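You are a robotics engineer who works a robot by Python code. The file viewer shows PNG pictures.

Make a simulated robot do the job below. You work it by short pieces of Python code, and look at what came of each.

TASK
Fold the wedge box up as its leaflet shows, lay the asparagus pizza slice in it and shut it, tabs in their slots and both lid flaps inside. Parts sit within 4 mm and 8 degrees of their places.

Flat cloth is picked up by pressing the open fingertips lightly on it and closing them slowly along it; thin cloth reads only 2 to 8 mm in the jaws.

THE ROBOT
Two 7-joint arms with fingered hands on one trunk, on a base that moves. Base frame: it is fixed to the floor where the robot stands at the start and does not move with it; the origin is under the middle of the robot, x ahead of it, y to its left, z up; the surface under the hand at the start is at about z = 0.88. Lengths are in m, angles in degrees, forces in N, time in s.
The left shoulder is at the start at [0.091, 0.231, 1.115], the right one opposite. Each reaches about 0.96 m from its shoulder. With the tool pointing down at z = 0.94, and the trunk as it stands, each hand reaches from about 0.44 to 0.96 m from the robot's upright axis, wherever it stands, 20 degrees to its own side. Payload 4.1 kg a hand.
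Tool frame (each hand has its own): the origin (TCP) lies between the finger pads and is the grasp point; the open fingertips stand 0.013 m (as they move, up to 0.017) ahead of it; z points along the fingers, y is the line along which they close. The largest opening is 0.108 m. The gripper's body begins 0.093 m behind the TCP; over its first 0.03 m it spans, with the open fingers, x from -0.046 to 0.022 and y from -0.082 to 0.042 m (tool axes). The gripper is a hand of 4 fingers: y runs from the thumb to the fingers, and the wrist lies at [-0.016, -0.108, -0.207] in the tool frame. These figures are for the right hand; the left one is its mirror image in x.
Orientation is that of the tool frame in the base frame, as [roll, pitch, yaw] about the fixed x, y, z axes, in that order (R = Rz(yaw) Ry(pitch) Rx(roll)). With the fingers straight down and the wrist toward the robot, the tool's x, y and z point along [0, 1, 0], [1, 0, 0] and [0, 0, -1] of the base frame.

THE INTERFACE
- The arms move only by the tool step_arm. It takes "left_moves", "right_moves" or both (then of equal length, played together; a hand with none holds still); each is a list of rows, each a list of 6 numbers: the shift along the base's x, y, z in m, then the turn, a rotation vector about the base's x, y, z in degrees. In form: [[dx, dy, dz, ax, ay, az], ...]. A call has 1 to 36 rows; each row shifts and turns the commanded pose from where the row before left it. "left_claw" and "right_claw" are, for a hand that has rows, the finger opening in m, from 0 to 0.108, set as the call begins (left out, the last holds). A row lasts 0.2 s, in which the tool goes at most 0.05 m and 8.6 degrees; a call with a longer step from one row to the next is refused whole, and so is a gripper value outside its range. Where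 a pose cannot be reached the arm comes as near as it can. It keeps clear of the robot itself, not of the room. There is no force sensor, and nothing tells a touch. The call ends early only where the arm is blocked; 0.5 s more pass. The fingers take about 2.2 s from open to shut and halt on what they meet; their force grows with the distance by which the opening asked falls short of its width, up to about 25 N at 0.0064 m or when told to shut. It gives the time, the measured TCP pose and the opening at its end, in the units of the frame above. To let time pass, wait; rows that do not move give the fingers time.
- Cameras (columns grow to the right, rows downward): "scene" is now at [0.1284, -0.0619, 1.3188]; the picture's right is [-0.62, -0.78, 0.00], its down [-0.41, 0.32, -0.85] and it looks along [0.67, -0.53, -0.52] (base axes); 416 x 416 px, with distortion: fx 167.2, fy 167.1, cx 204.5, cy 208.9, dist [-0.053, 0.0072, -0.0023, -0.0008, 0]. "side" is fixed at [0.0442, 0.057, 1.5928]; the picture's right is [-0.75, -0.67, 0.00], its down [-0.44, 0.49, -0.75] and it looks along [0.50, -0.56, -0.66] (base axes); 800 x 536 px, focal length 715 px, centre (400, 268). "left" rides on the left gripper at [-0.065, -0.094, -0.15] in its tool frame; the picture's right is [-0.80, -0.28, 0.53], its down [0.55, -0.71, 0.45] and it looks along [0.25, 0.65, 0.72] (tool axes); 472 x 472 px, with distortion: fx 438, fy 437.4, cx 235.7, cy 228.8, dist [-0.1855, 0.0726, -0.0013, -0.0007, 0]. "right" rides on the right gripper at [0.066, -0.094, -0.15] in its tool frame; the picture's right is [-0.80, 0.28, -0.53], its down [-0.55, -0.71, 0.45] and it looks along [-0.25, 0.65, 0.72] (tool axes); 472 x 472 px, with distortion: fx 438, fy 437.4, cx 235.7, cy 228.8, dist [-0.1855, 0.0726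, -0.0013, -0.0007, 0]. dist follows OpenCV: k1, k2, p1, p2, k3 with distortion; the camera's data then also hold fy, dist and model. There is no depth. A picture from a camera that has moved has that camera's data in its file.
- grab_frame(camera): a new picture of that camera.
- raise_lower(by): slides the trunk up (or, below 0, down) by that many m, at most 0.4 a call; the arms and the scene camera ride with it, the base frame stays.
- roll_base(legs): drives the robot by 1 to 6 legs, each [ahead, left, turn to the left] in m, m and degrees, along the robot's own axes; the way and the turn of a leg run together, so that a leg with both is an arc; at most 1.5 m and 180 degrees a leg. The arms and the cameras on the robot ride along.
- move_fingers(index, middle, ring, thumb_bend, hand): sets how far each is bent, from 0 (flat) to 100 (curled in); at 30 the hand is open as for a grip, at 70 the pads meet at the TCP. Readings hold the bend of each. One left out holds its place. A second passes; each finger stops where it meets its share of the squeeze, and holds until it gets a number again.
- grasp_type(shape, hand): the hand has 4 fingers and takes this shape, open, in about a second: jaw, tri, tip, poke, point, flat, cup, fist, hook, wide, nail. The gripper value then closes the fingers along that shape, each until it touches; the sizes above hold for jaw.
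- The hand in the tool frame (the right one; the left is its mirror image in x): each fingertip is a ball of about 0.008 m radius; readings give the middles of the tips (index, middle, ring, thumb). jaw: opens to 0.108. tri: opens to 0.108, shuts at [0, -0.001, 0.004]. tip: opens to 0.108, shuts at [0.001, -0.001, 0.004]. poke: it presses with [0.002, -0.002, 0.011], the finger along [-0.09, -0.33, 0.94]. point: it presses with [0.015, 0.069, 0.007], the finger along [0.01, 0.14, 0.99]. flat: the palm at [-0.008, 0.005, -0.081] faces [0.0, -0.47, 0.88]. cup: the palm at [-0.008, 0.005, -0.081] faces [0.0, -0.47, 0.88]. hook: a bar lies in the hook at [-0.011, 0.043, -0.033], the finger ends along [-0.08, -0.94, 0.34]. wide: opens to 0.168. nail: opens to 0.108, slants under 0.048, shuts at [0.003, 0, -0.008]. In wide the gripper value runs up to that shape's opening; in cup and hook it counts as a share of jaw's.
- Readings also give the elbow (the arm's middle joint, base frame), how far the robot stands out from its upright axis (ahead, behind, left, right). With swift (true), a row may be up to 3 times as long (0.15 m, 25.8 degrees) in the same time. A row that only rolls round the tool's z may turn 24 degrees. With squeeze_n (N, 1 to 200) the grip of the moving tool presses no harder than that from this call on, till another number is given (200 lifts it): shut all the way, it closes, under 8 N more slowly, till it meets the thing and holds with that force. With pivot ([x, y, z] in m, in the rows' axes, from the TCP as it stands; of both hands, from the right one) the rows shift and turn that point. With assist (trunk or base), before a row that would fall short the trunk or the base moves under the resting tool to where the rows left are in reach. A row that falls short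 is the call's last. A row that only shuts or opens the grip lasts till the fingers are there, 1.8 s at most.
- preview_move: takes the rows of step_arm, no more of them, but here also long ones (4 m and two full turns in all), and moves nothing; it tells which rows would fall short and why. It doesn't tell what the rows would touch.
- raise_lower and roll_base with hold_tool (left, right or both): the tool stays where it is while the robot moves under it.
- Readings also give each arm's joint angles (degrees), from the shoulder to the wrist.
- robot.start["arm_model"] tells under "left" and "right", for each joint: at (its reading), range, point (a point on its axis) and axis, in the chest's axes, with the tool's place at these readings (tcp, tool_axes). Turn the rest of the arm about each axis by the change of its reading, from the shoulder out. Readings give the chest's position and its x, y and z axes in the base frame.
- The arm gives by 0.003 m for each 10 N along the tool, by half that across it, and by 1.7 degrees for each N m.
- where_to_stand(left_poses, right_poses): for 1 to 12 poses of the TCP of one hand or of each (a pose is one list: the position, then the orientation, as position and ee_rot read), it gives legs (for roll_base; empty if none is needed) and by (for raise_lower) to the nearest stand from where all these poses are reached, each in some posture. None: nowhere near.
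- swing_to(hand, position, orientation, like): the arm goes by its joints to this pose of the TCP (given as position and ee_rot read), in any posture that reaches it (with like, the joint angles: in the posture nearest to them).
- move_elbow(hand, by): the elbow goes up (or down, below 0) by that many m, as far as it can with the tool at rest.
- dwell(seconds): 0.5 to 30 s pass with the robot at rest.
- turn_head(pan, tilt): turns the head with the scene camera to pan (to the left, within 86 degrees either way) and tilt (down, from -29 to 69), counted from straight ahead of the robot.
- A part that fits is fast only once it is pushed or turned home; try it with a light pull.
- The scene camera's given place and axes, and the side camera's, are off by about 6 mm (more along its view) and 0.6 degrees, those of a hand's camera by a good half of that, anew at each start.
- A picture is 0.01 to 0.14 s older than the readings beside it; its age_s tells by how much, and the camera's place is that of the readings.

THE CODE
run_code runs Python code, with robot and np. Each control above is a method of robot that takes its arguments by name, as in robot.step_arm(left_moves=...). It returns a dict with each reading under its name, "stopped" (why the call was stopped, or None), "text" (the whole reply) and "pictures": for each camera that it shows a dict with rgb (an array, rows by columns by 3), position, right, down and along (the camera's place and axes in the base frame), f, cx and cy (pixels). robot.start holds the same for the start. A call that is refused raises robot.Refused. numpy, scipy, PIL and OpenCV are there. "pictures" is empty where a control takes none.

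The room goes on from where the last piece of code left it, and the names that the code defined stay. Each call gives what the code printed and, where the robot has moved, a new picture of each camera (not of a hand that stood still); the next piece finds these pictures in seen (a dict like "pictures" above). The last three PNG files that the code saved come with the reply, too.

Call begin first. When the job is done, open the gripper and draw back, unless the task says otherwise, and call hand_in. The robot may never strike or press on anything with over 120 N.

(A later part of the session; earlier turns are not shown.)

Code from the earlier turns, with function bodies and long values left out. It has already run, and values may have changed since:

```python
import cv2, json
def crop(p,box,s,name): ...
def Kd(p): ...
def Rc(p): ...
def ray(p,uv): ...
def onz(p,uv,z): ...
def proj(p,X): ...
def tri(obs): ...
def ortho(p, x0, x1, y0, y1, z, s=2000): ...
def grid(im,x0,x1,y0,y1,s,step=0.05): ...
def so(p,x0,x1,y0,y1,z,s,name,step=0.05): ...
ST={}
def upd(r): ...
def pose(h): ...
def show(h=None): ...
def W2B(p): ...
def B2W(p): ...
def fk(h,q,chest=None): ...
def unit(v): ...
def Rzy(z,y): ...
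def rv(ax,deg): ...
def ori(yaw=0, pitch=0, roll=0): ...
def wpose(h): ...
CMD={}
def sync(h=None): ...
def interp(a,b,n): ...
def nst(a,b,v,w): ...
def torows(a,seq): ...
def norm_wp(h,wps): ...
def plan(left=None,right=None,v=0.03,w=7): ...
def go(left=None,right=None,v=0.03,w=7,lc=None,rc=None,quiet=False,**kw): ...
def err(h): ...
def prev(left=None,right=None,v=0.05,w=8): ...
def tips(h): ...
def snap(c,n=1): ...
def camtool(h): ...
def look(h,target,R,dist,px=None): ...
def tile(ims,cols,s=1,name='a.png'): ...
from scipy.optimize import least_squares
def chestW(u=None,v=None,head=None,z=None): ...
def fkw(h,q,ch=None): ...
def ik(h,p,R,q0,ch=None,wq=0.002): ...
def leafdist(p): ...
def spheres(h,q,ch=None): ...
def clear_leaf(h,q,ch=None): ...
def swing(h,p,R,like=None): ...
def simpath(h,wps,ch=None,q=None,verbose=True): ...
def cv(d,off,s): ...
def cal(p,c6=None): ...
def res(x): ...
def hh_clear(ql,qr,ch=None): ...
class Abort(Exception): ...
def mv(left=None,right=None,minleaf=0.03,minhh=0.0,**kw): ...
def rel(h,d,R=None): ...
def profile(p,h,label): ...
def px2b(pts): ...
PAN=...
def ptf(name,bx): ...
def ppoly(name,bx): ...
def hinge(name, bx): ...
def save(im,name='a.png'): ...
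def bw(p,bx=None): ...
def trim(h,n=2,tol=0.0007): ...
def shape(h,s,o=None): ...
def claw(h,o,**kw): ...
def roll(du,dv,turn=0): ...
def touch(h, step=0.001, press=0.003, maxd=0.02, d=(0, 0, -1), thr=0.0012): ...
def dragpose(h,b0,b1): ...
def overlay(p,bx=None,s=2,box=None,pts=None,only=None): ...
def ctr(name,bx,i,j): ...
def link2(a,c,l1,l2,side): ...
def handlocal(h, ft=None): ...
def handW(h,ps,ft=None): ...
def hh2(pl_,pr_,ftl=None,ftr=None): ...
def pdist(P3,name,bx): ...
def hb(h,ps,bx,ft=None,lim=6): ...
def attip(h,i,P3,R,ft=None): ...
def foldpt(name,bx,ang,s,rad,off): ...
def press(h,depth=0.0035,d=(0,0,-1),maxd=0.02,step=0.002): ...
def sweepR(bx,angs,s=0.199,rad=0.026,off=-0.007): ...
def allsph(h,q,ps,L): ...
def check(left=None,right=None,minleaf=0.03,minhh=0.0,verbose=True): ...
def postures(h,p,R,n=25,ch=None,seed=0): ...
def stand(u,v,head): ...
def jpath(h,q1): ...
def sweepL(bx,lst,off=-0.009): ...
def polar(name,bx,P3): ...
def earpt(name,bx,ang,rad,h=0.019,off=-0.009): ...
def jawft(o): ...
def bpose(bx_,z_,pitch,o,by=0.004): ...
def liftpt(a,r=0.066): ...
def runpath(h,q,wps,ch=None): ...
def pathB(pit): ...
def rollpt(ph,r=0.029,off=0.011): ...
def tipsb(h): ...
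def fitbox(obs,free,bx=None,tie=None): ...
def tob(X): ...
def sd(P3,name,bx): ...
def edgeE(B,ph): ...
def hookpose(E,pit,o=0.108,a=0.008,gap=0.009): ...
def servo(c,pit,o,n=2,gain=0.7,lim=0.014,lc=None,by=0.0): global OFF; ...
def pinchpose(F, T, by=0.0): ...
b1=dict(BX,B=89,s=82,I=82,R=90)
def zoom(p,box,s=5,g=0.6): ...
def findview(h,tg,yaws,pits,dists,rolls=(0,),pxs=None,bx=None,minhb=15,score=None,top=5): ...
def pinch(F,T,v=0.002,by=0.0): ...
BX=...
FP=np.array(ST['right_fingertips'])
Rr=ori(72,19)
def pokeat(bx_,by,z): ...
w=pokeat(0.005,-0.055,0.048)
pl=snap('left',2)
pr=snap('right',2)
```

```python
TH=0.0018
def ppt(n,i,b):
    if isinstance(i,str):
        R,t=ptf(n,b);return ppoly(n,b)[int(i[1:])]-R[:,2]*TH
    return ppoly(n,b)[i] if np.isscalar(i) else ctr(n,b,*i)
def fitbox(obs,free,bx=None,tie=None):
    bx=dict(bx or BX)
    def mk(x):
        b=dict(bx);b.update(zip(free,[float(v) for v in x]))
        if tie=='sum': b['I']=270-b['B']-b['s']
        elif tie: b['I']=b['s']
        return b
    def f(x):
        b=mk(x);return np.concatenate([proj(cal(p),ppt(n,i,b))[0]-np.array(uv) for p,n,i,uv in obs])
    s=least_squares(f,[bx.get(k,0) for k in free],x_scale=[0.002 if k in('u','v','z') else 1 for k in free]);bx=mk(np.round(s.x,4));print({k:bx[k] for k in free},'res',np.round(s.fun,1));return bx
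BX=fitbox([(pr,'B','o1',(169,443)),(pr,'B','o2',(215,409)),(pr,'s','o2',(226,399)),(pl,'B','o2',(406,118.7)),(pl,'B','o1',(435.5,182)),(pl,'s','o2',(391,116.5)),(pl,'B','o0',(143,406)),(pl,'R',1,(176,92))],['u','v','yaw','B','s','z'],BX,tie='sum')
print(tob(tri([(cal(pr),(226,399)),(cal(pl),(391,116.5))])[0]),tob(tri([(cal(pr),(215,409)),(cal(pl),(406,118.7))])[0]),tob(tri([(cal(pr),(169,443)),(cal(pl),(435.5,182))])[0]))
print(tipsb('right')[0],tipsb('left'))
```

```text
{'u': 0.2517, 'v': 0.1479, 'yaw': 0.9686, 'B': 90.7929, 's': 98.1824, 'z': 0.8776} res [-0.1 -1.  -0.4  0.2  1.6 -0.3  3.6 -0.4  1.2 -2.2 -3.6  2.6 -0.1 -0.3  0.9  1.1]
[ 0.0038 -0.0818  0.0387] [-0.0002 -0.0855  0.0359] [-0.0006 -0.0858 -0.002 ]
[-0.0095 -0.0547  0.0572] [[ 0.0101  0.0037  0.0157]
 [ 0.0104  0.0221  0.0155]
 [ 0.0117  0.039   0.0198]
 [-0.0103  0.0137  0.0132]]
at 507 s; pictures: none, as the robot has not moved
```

```python
Rr=ori(76,19)
mv(right=[pokeat(0.0025,-0.052,0.060)],v=0.004);trim('right');print(tipsb('right')[0])
for z in(0.054,0.051,0.049,0.047,0.045,0.043):
    go(right=pokeat(0.0025,-0.052,z),v=0.002,quiet=True);print(z,tipsb('right')[0],((wpose('right')[0]-CMD['right'][0])*1000).round(1),ST['right_fingertips'][0])
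pl=snap('left',2);pr=snap('right',2)
tile([zoom(pr,(100,260,290,450),4),zoom(pl,(262,70,452,260),4)],2)
```

```text
right at [0.2578 0.0938 0.9388] err mm [ 1.7  0.4 -1.8] deg [ 0.5  0.2 -0.1] bend [71.0, 93.0, 95.0, 100.0] elb [-0.04 -0.28  1.19] q [ 76  60 -77  83 132 -34 -47]
[ 0.0015 -0.0531  0.0609]
0.054 [ 0.0027 -0.0531  0.055 ] [ 0.2 -1.1  0.9] [0.0016, 0.0011, 0.0035]
0.051 [ 0.0019 -0.0539  0.0506] [-0.5 -1.9 -0.5] [0.0016, 0.0011, 0.0035]
0.049 [ 0.001  -0.0521  0.0501] [-1.5 -0.1  1. ] [0.0016, 0.0011, 0.0035]
0.047 [ 0.003  -0.0519  0.0479] [ 0.6 -0.5  1.7] [0.0019, 0.0013, 0.0045]
0.045 [ 0.0013 -0.0526  0.0475] [0.  0.3 2. ] [0.0026, 0.0001, 0.0027]
0.043 [ 0.0003 -0.0543  0.0474] [-0.9 -1.4  3.9] [0.0026, 0.0001, 0.0027]
at 513 s; pictures: scene, right, side, a.png
```

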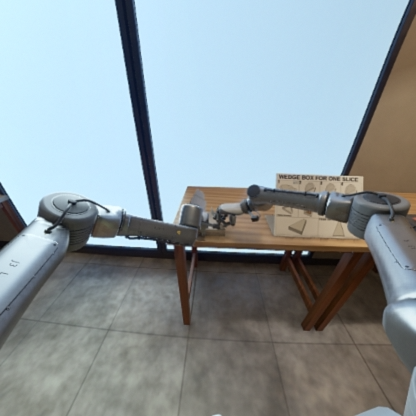

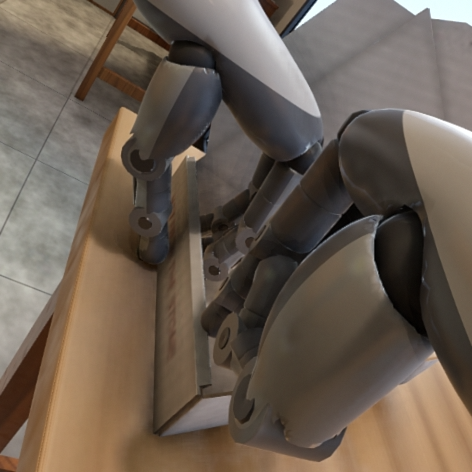

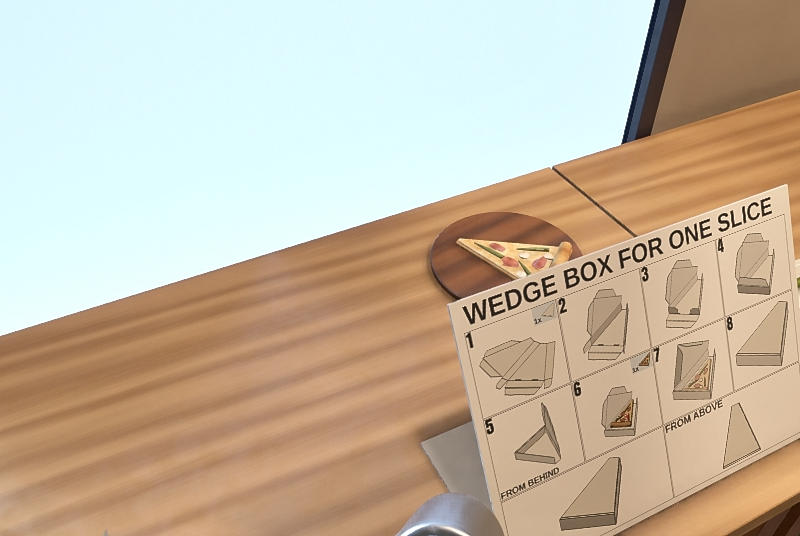

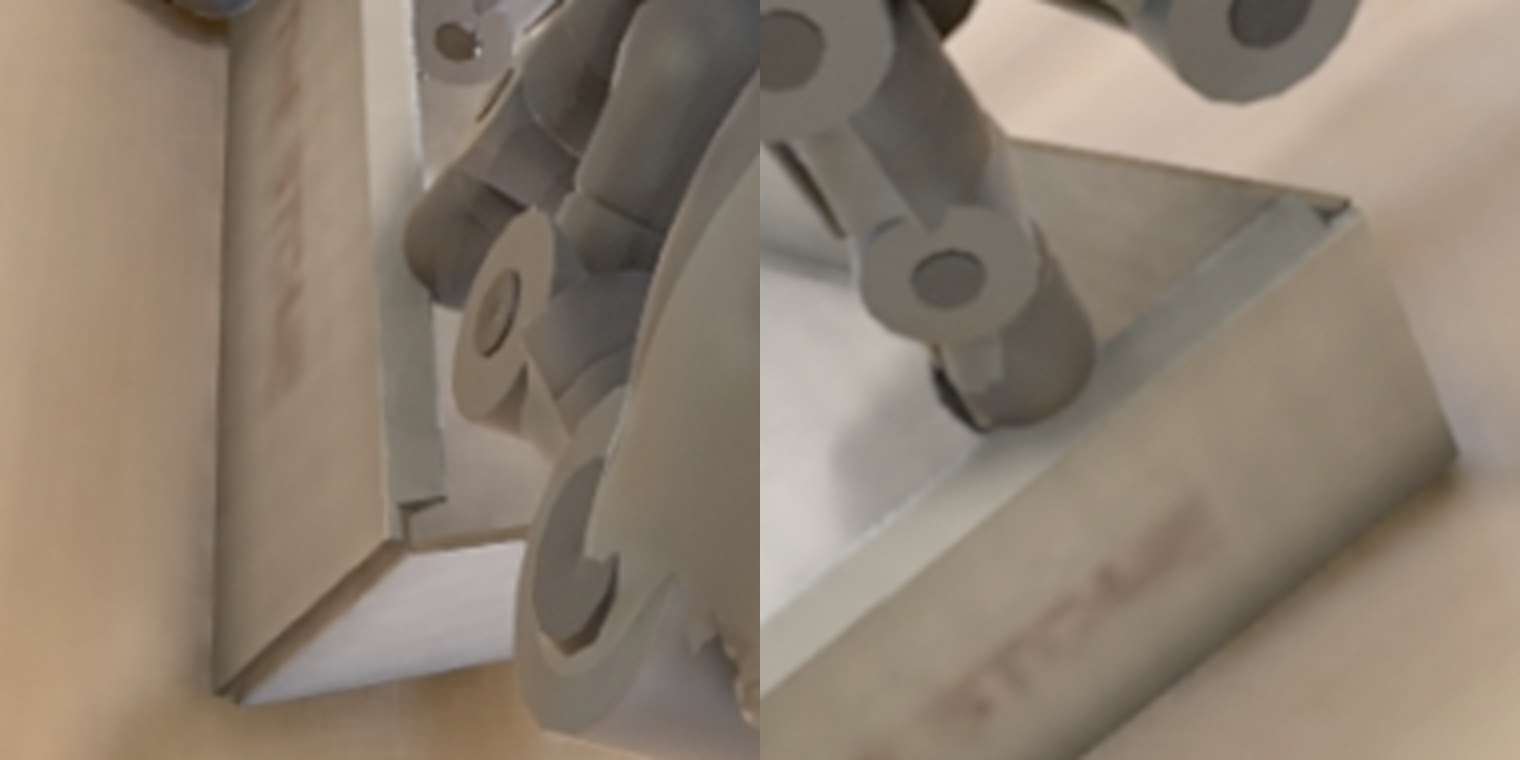

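```python
go(right=pokeat(0.003,-0.052,0.0405),v=0.001,quiet=True);print(tipsb('right')[0],((wpose('right')[0]-CMD['right'][0])*1000).round(1))
for o in(0.0095,0.013,0.018,0.03):
    go(left=(None,None),lc=o,quiet=True);upd(robot.dwell(seconds=0.6));print(o,ST['left_opening'],tipsb('left')[[0,1,3],0].round(4),tipsb('right')[0],((wpose('right')[0]-CMD['right'][0])*1000).round(1))
pl=snap('left',2);pr=snap('right',2)
tile([zoom(pr,(100,200,350,450),3),zoom(pl,(190,70,440,320),3)],2)
```

```text
[ 0.0003 -0.0524  0.0426] [-1.4  0.4  1.6]
0.0095 0.0088 [ 0.012   0.0142 -0.0134] [-0.0002 -0.052   0.043 ] [-1.3  0.5  1.6]
0.013 0.0134 [ 0.0138  0.0145 -0.0159] [-0.0003 -0.0519  0.043 ] [-1.4  0.5  1.6]
0.018 0.0197 [ 0.0164  0.0175 -0.0176] [-0.0004 -0.0519  0.0429] [-1.5  0.5  1.5]
0.03 0.0312 [ 0.0195  0.0226 -0.0254] [-0.0006 -0.0519  0.0431] [-1.8  0.5  1.7]
at 519 s; pictures: scene, right, left, side, a.png
```

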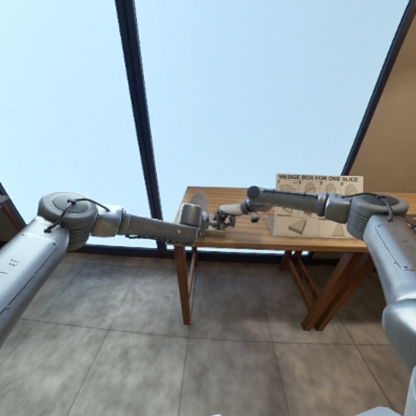

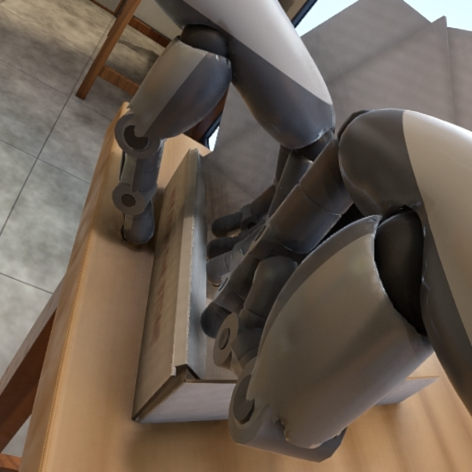

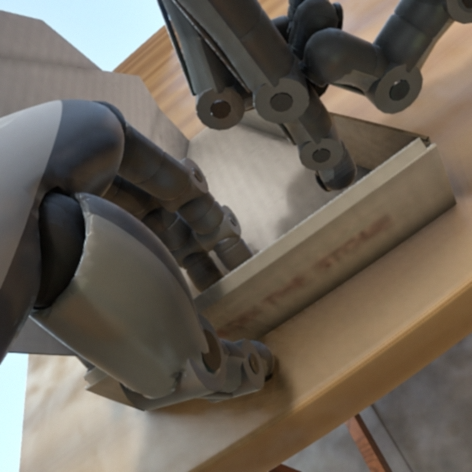

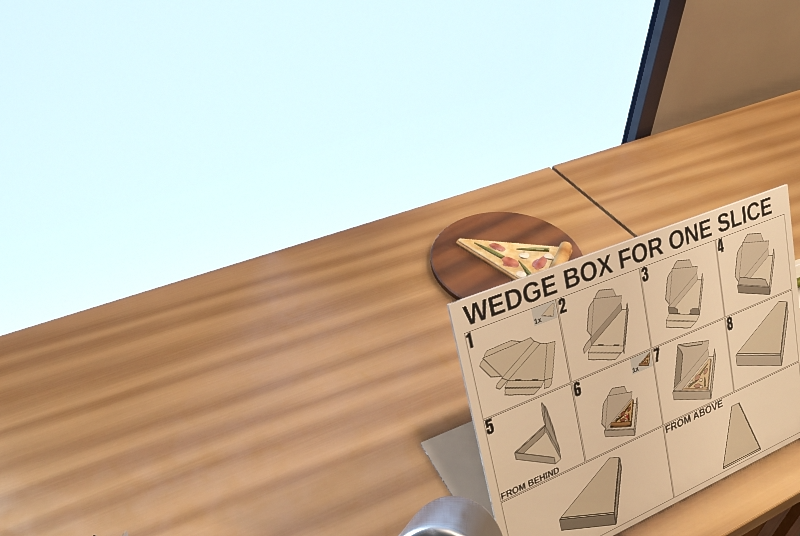

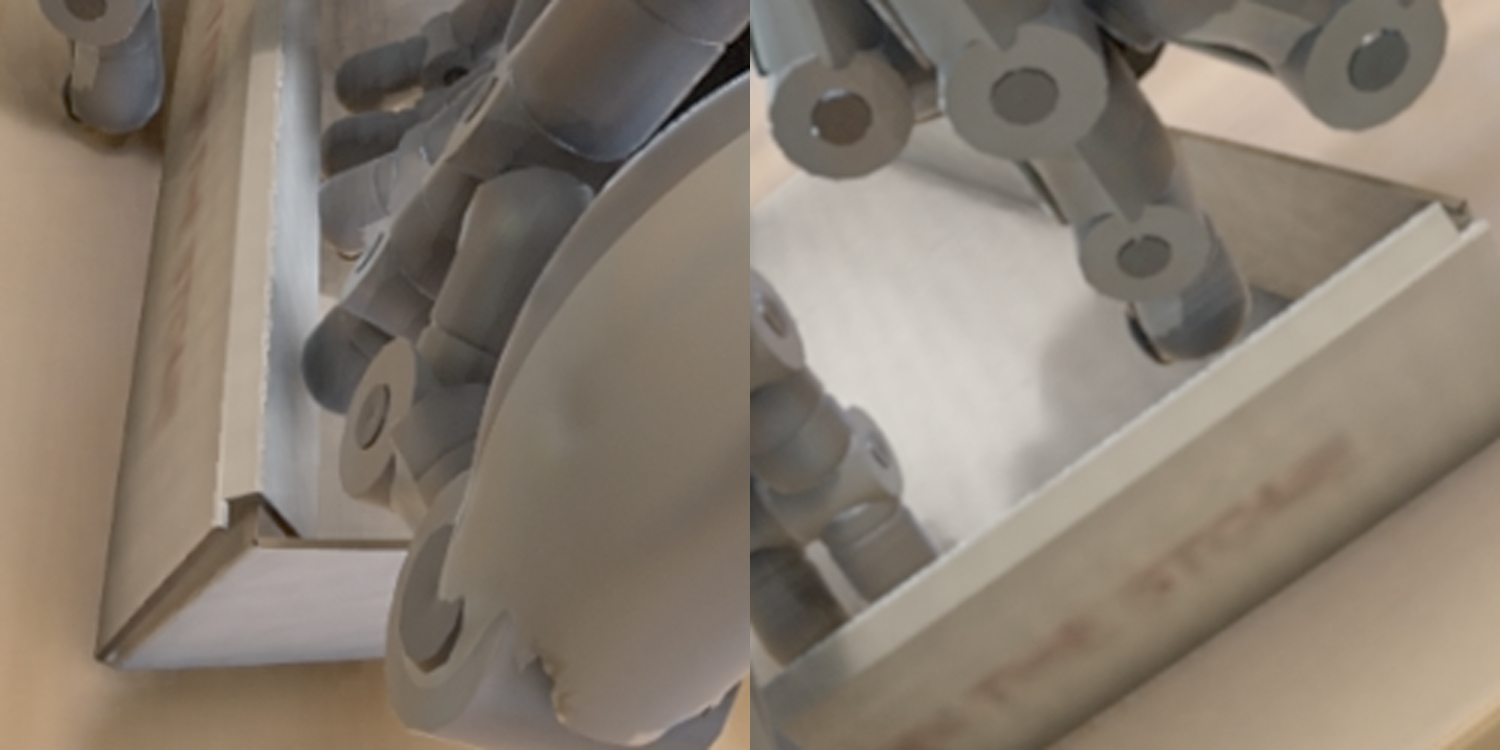

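```python
go(right=[rel('right',(0.002,0,0.02)),rel('right',(0.0,-0.03,0.06))],v=0.005)
BX=fitbox([(pr,'B','o1',(132,419)),(pr,'B','o2',(171,375)),(pr,'s','o2',(187,364)),(pl,'B','o2',(436,144)),(pl,'B','o1',(456,201)),(pl,'s','o2',(419,138)),(pl,'B','o0',(146,411))],['u','v','yaw','B','s','z'],dict(BX,I=80))
shape('right','fist');upd(robot.dwell(seconds=1.5));FF=np.array(ST['right_fingertips']);print(FF,ST['right_bend'])
S,N=handlocal('right');print([(n,s.round(3).tolist()) for n,s in zip(N,S) if s[2]+s[3]>-0.03])
pl=snap('left',2);S,N=handW('right',wpose('right'))
save(overlay(pl,None,2.5,(150,0,472,250),S[:,:3]))
```

```text
right at [0.2552 0.0622 0.9808] err mm [-1.4 -1.3 -0.3] deg [ 0.3 -0.2  0.1] bend [71.0, 93.0, 95.0, 100.0] elb [-0.05 -0.3   1.21] q [ 80  65 -77  85 134 -38 -48]
{'u': 0.2434, 'v': 0.1484, 'yaw': -3.1463, 'B': 84.91, 's': 40.6384, 'z': 0.8776} res [-1.   2.2 -1.5  3.3 -0.9 -2.7  1.1 -0.8 -0.1 -0.2 -3.9 -0.3 -1.8  0.1]
[[ 0.0085  0.0143 -0.0184]
 [-0.0105 -0.0076 -0.0609]
 [-0.026  -0.0106 -0.0687]
 [ 0.009   0.0214 -0.0303]] [74.0, 100.0, 100.0, 96.0]
[('f0p', [0.009, 0.049, -0.039, 0.01]), ('f0m', [0.009, 0.049, -0.039, 0.009]), ('f0m', [0.009, 0.043, -0.031, 0.009]), ('f0m', [0.009, 0.038, -0.023, 0.009]), ('f0m', [0.009, 0.032, -0.015, 0.009]), ('f0d', [0.009, 0.032, -0.015, 0.008]), ('f0d', [0.009, 0.026, -0.016, 0.008]), ('f0d', [0.009, 0.02, -0.017, 0.008]), ('f0tip', [0.008, 0.014, -0.018, 0.008]), ('f1p', [-0.011, 0.022, -0.034, 0.01]), ('f1m', [-0.011, 0.022, -0.034, 0.009]), ('f1m', [-0.011, 0.012, -0.036, 0.009]), ('f1m', [-0.011, 0.002, -0.038, 0.009]), ('tm', [0.008, -0.009, -0.033, 0.01]), ('tm', [0.008, -0.002, -0.023, 0.01]), ('td', [0.008, -0.002, -0.023, 0.009]), ('td', [0.008, 0.005, -0.025, 0.009]), ('td', [0.009, 0.013, -0.028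, 0.009]), ('ttip', [0.009, 0.021, -0.03, 0.008])]
at 526 s; pictures: scene, right, side, a.png
```

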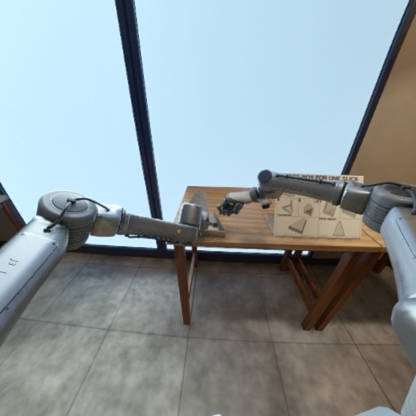

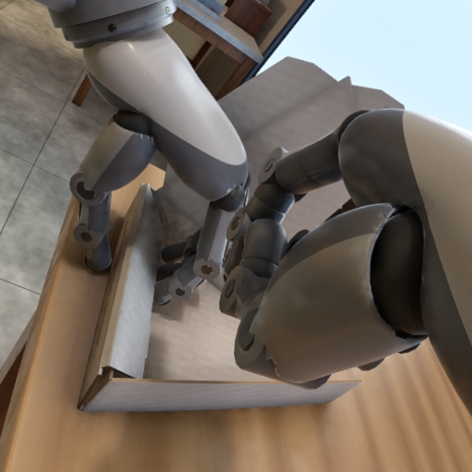

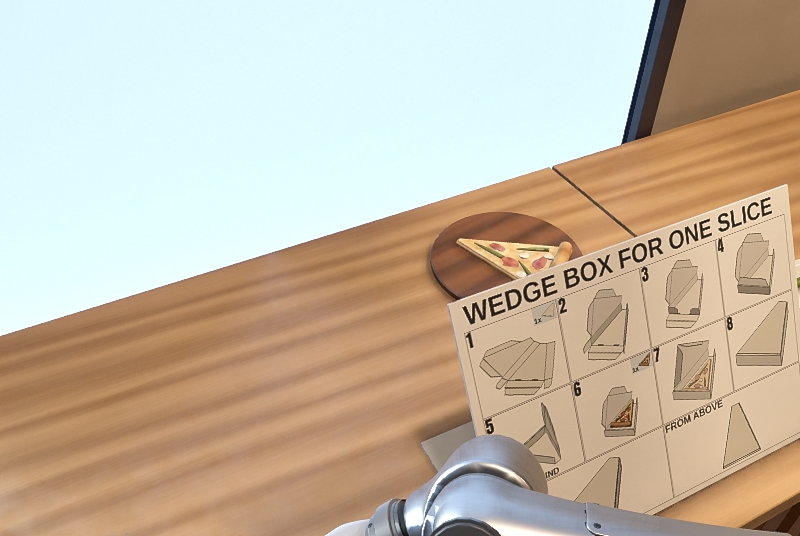

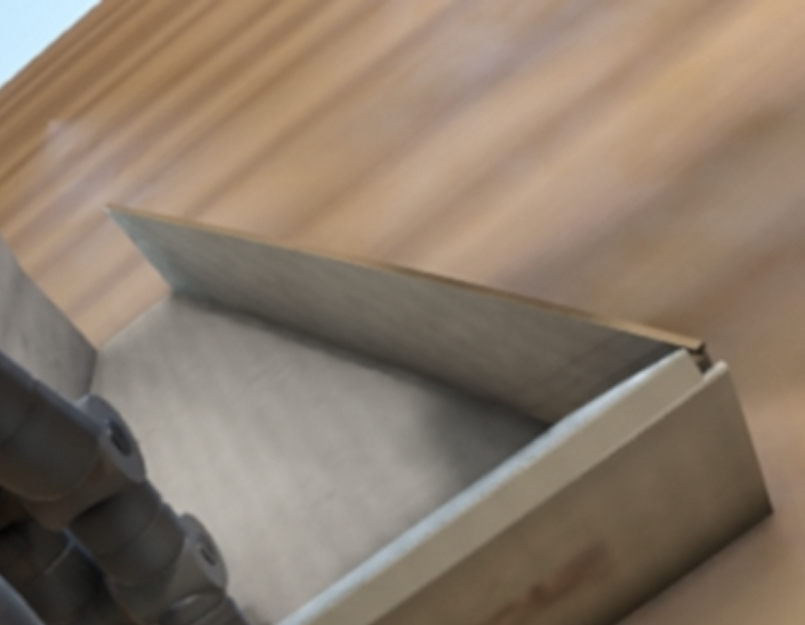

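```python
claw('left',0.05)
go(left=rel('left',(0,0,0.06)),v=0.006)
shape('left','nail',0.046);upd(robot.dwell(seconds=0.8));FN=np.array(ST['left_fingertips']);print(FN,ST['left_bend'])
shape('right','jaw',0.108)
t=look('right',bw((0.005,-0.01,0.03)),ori(92,18),0.27,px=(120,280));print(tob(t[0]),hb('right',t,BX,lim=20),hh2(wpose('left'),t))
mv(right=t,v=0.015)
pl=snap('left',2);pr=snap('right',2);b1=dict(BX,B=78,s=45,I=85)
tile([overlay(pr,b1,2.5,(0,100,290,450),only=['B','s','I']),overlay(pl,b1,2.5,(150,120,472,470),only=['B','s','I'])],2)
```

```text
left at [0.2512 0.1619 0.9556] err mm [ 1.6 -2.5 -0.6] deg [-0.3  0.2  0.2] bend [52.0, 51.0, 52.0, 51.0] elb [-0.12  0.44  1.23] q [  99   25 -103   84   49  -44   87]
[[ 0.      0.0307 -0.0085]
 [ 0.0091 -0.004  -0.0514]
 [ 0.027  -0.0065 -0.0604]
 [ 0.002  -0.031  -0.0088]] [59.0, 93.0, 95.0, 30.0]
[ 0.0486 -0.0662  0.1006] {} (-9, 'f0p', 'f1m')
check FAIL leaf 0.076 hh -0.009 ik 0.0 {'right': [79, 49, -66, 53, 138, -67, -69]} 
Traceback (most recent call last):
  File "code88", line 7, in <module>
    mv(right=t,v=0.015)
    ~~^^^^^^^^^^^^^^^^^
  File "code20", line 4, in mv
    if not check(left,right,minleaf,minhh,verbose=False): raise Abort()
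                                                          ^^^^^^^^^^^^^
Abort
at 537 s; pictures: scene, right, left, side
```

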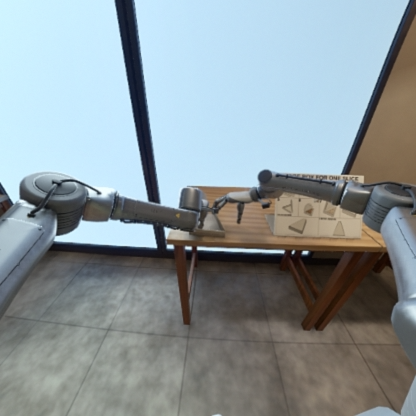

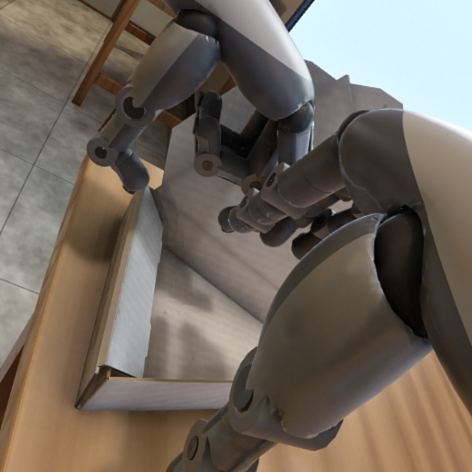

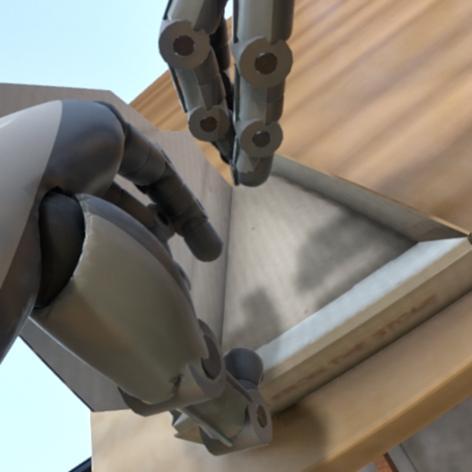

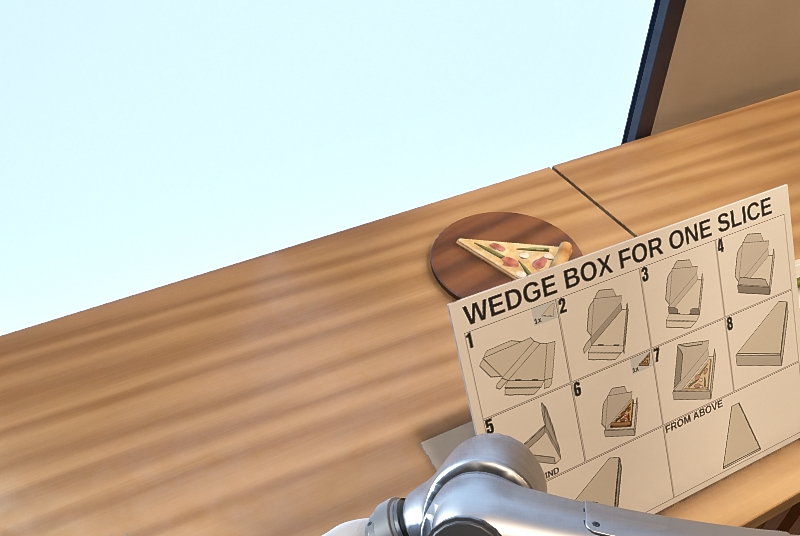

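```python
import inspect, datetime
print(BX)
print(wpose('left'),wpose('right'))
print(PAN)
```

```text
{'u': 0.2434, 'v': 0.1484, 'yaw': -3.1463, 'z': 0.8776, 'rx': 0, 'ry': 0, 'R': 91.937, 'L': 88, 'lid': -6, 'eL': 110, 'eR': 110, 'B': 84.91, 's': 40.6384, 'I': 80}
(array([0.2511, 0.162 , 0.9554]), Rotation.from_matrix(array([[ 0.1357,  0.9736,  0.1835],
                            [ 0.9907, -0.1327, -0.0286],
                            [-0.0035,  0.1857, -0.9826]]))) (array([0.2573, 0.062 , 0.9801]), Rotation.from_matrix(array([[-0.9703,  0.2279,  0.0812],
                            [ 0.2419,  0.9165,  0.3187],
                            [-0.0017,  0.3289, -0.9444]])))
{'base': (None, None, array([[ 0.    ,  0.0859,  0.    ],
       [ 0.    , -0.0865,  0.    ],
       [ 0.2033, -0.0186,  0.    ],
       [ 0.2033,  0.0187,  0.    ]])), 'R': ('base', array([[ 0.2033, -0.0186,  0.    ],
       [ 0.0012, -0.0871,  0.    ]]), array([[ 0.2033, -0.0186,  0.    ],
       [ 0.2155, -0.0501,  0.    ],
       [ 0.0143, -0.1201,  0.    ],
       [ 0.0024, -0.0877,  0.    ]])), 'eR': ('R', array([[ 0.0137, -0.1192,  0.    ],
       [ 0.0024, -0.0883,  0.    ]]), array([[ 0.0024, -0.0883,  0.    ],
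       [ 0.0137, -0.1192,  0.    ],
       [-0.0167, -0.1295,  0.    ],
       [-0.0367, -0.1262,  0.    ],
       [-0.0448, -0.1041,  0.    ]])), 'L': ('base', array([[0.0012, 0.0865, 0.    ],
       [0.2033, 0.0187, 0.    ]]), array([[0.2033, 0.0187, 0.    ],
       [0.2146, 0.052 , 0.    ],
       [0.0115, 0.1202, 0.    ],
       [0.0015, 0.0869, 0.    ]])), 'eL': ('L', array([[0.0015, 0.0875, 0.    ],
       [0.0115, 0.1193, 0.    ]]), array([[ 0.0015,  0.0875,  0.    ],
       [ 0.0115,  0.1193,  0.    ],
       [-0.0179,  0.1293,  0.    ],
       [-0.0379,  0.125 ,  0.    ],
       [-0.0451,  0.1044,  0.    ]])), 'lid': ('L', array([[0.0146, 0.1193, 0.    ],
       [0.2146, 0.052 , 0.    ]]), array([[0.2146, 0.052 , 0.    ],
       [0.2337, 0.0735, 0.    ],
       [0.1194, 0.2487, 0.    ],
       [0.0167, 0.1187, 0.    ]])), 'fS': ('lid', array([[0.123 , 0.2438, 0.    ],
       [0.21  , 0.1105, 0.    ]]), array([[0.21  , 0.1105, 0.    ],
       [0.2146, 0.1602, 0.    ],
       [0.1597, 0.245 , 0.    ],
       [0.1418, 0.2484, 0.    ],
       [0.123 , 0.2438, 0.    ]])), 'fB': ('lid', array([[0.0224, 0.1253, 0.    ],
       [0.1143, 0.2435, 0.    ]]), array([[0.1143, 0.2435, 0.    ],
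       [0.0949, 0.2484, 0.    ],
       [0.0773, 0.2456, 0.    ],
       [0.0203, 0.1714, 0.    ],
       [0.0224, 0.1253, 0.    ]])), 'B': ('base', array([[ 0.    , -0.0862,  0.    ],
       [ 0.    ,  0.0859,  0.    ]]), array([[ 0.    ,  0.0859,  0.    ],
       [ 0.    , -0.0862,  0.    ],
       [-0.0363, -0.0862,  0.    ],
       [-0.0363,  0.0859,  0.    ]])), 's': ('B', array([[-0.0363, -0.0862,  0.    ],
       [-0.0363,  0.0859,  0.    ]]), array([[-0.0363,  0.0832,  0.    ],
       [-0.0363, -0.0825,  0.    ],
       [-0.0415, -0.0807,  0.    ],
       [-0.0415,  0.0814,  0.    ]])), 'I': ('s', array([[-0.0415, -0.0862,  0.    ],
       [-0.0415,  0.0859,  0.    ]]), array([[-0.0415,  0.0814,  0.    ],
       [-0.0415, -0.0807,  0.    ],
       [-0.0757, -0.0689,  0.    ],
       [-0.0757, -0.0531,  0.    ],
       [-0.0779, -0.0513,  0.    ],
       [-0.0779, -0.0286,  0.    ],
       [-0.0757, -0.0268,  0.    ],
       [-0.0757,  0.0275,  0.    ],
       [-0.0779,  0.0293,  0.    ],
       [-0.0779,  0.0523,  0.    ],
       [-0.0757,  0.0541,  0.    ],
       [-0.0757,  0.0687,  0.    ]])), 'sl1': ('base', array([[ 0.    , -0.0862,  0.    ],
       [ 0.    ,  0.0859,  0.    ]]), array([[0.007 , 0.0544, 0.    ],
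       [0.007 , 0.0262, 0.    ],
       [0.003 , 0.0262, 0.    ],
       [0.003 , 0.0544, 0.    ]])), 'sl2': ('base', array([[ 0.    , -0.0862,  0.    ],
       [ 0.    ,  0.0859,  0.    ]]), array([[ 0.007 , -0.0265,  0.    ],
       [ 0.007 , -0.0547,  0.    ],
       [ 0.003 , -0.0547,  0.    ],
       [ 0.003 , -0.0265,  0.    ]]))}
at 537 s; pictures: none, as the robot has not moved
```

```python
print(hh2(wpose('left'),wpose('right')))
go(right=rel('right',[0.0,-0.06,0.02]))
print(hh2(wpose('left'),wpose('right')))
pl=snap('left');pr=snap('right');psn=snap('scene')
tile([overlay(pl,BX,1.5),overlay(pr,BX,1.5),cv2.resize(psn['rgb'],(708,708))],3,1,'a.png')
```

```text
(13, 'f0p', 'f1m')
right at [0.2568 0.0023 1.0003] err mm [ 0.2 -1.2 -0.8] deg [0.4 0.  0.1] bend [31.0, 30.0, 30.0, 31.0] elb [-0.07 -0.33  1.22] q [ 77  70 -72  84 137 -44 -52]
(72, 'palm', 'f1m')
at 538 s; pictures: scene, right, side
```

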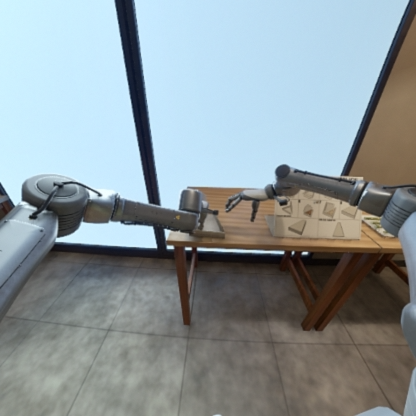

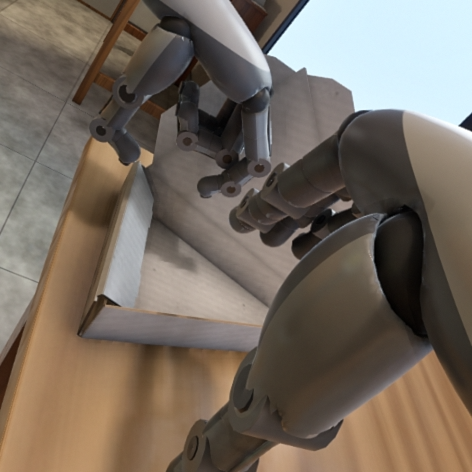

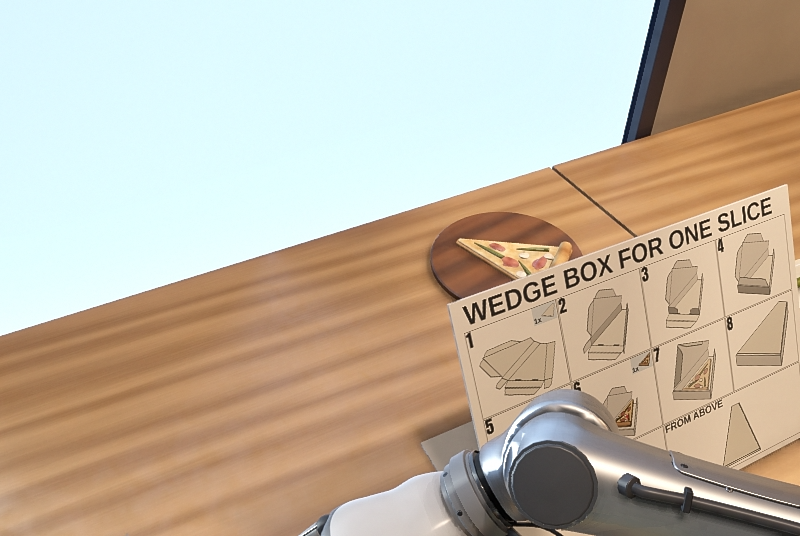

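```python
import os
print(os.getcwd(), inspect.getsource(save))
tile([overlay(pl,BX,1.5),overlay(pr,BX,1.5)],2,1,'b.png')
```

```text
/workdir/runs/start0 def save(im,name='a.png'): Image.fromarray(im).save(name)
at 538 s; pictures: b.png
```

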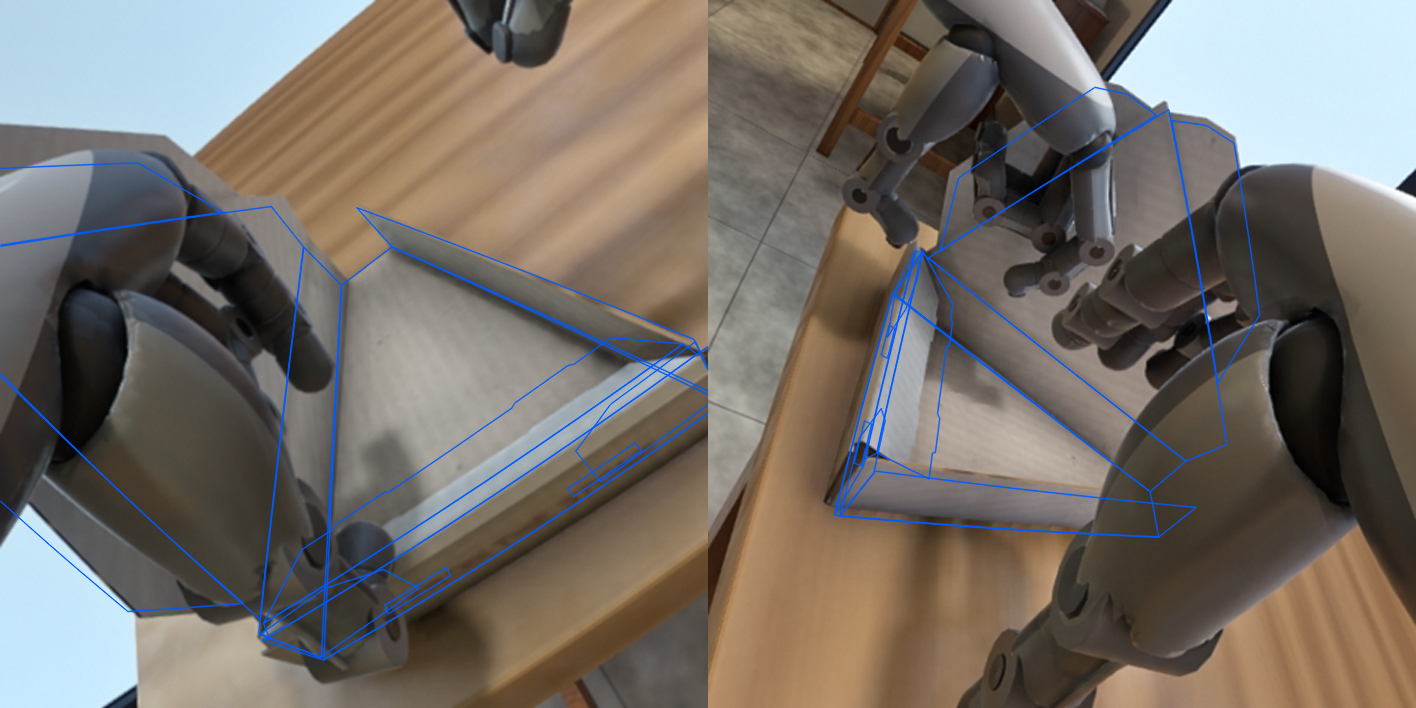

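```python
pr=snap('right',3);pl=snap('left',3)
tile([zoom(pr,(60,140,220,360),4),zoom(pl,(160,210,472,430),4)],2,1,'c.png')
```

```text
at 538 s; pictures: none, as the robot has not moved
```

```python
save(zoom(pr,(60,140,220,360),4),'c.png');save(zoom(pl,(160,210,472,430),3),'d.png')
```

```text
at 538 s; pictures: c.png, d.png
```

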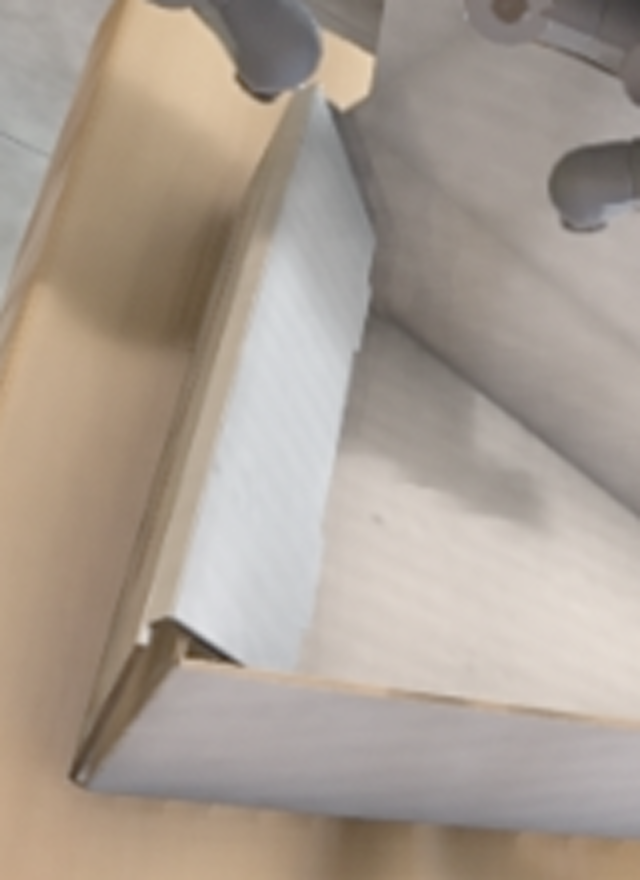

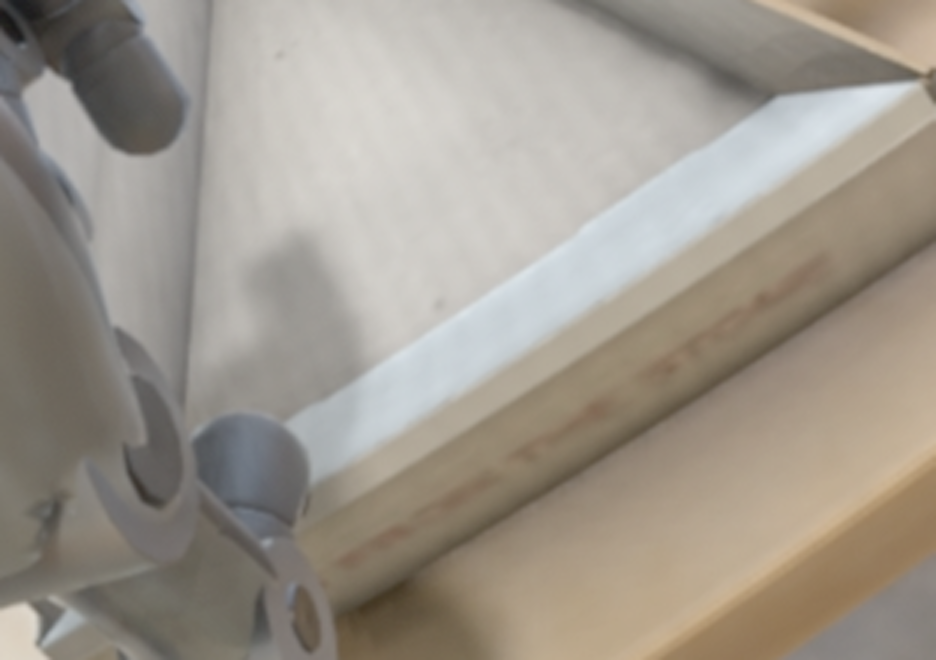

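```python
def zz(x,y,o=(60,140),s=4): return (o[0]+(x+0.5)/s-0.5,o[1]+(y+0.5)/s-0.5)
obs=[(pr,'base',1,zz(76,780)),(pr,'I',1,zz(175,620)),(pr,'I',11,zz(375,240)),(pr,'I',0,zz(320,88)),(pr,'R',2,zz(182,660)),(pr,'B',2,zz(143,636)),
(pl,'I',2,zz(775,97,(160,210),3)),(pl,'I',1,zz(920,82,(160,210),3)),(pl,'base',2,(393/1.5,246/1.5)),(pl,'base',3,(344/1.5,284/1.5))]
b=fitbox(obs,['u','v','yaw','B','s','I','R'],dict(BX,z=0.879))
tile([overlay(pr,b,4,(60,140,220,360),only=['base','B','s','I','R']),overlay(pl,b,2,(130,100,472,440),only=['base','B','s','I','R'])],2,1,'c.png')
print(tob(ppoly('I',b)).round(4))
```

```text
{'u': 0.2396, 'v': 0.15, 'yaw': -4.0503, 'B': 82.2739, 's': 30.2562, 'I': 102.9653, 'R': 95.162} res [-0.7  2.6 -1.3 -1.5 -0.5  0.2 -0.8  0.2 -0.7  0.1 -1.4  4.3  0.5 -0.7 -4.3  1.7  1.1 -0.1 -0.4  0.1]
[[-0.0055  0.0828  0.0422]
 [-0.0081 -0.0793  0.0422]
 [ 0.02   -0.0679  0.0223]
 [ 0.0203 -0.0521  0.0223]
 [ 0.022  -0.0504  0.0211]
 [ 0.0224 -0.0276  0.0211]
 [ 0.0207 -0.0258  0.0223]
 [ 0.0215  0.0284  0.0223]
 [ 0.0233  0.0302  0.0211]
 [ 0.0236  0.0533  0.0211]
 [ 0.0219  0.0551  0.0223]
 [ 0.0222  0.0697  0.0223]]
at 538 s; pictures: c.png
```

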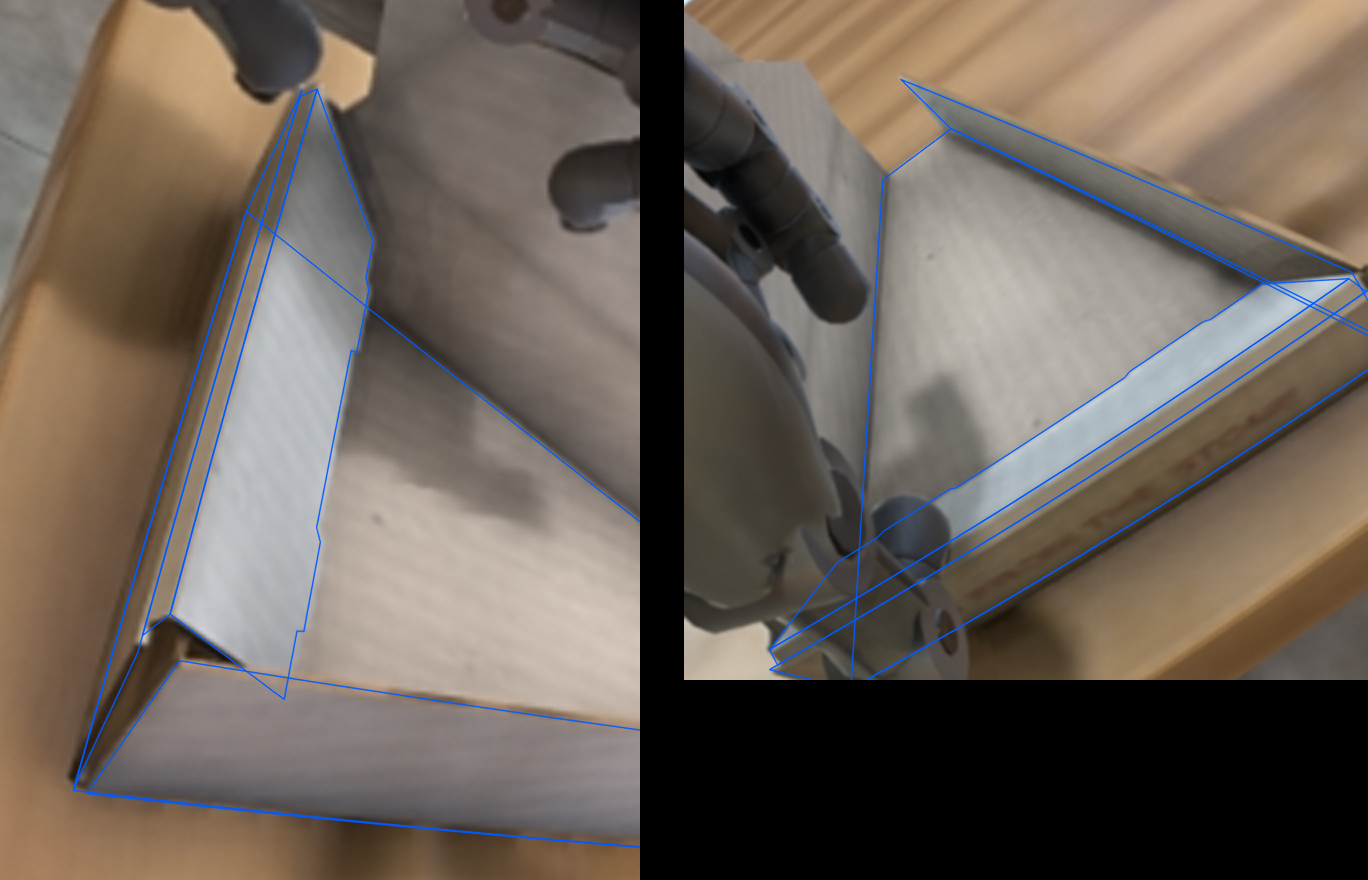

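```python
BX.update(b);BX['z']=0.879
mv(left=[(np.array([0.25,0.16,0.975]),ori(-8,12)),(np.array([0.16,0.155,0.975]),ori(-6,25))])
shape('left','flat')
print(ST['left_fingertips'],ST['left_bend'])
print(tipsb('left'))
pr=snap('right',2);save(overlay(pr,None,2),'c.png')
```

```text
left at [0.1599 0.1529 0.9732] err mm [-0.1 -2.1 -1.8] deg [-0.3  0.1  0.1] bend [59.0, 93.0, 95.0, 30.0] elb [-0.14  0.49  1.22] q [  93   32 -101  108   18  -64  110]
[[-0.0116, 0.0987, -0.0212], [0.0121, 0.1129, -0.0182], [0.0348, 0.1001, -0.0207], [-0.0135, 0.0508, -0.0265]] [5.0, 1.0, 4.0, 32.0]
[[ 0.0001 -0.0163  0.1554]
 [ 0.015   0.007   0.1586]
 [ 0.0031  0.0301  0.1553]
 [-0.0456 -0.0168  0.1401]]
at 540 s; pictures: scene, left, side, c.png
```

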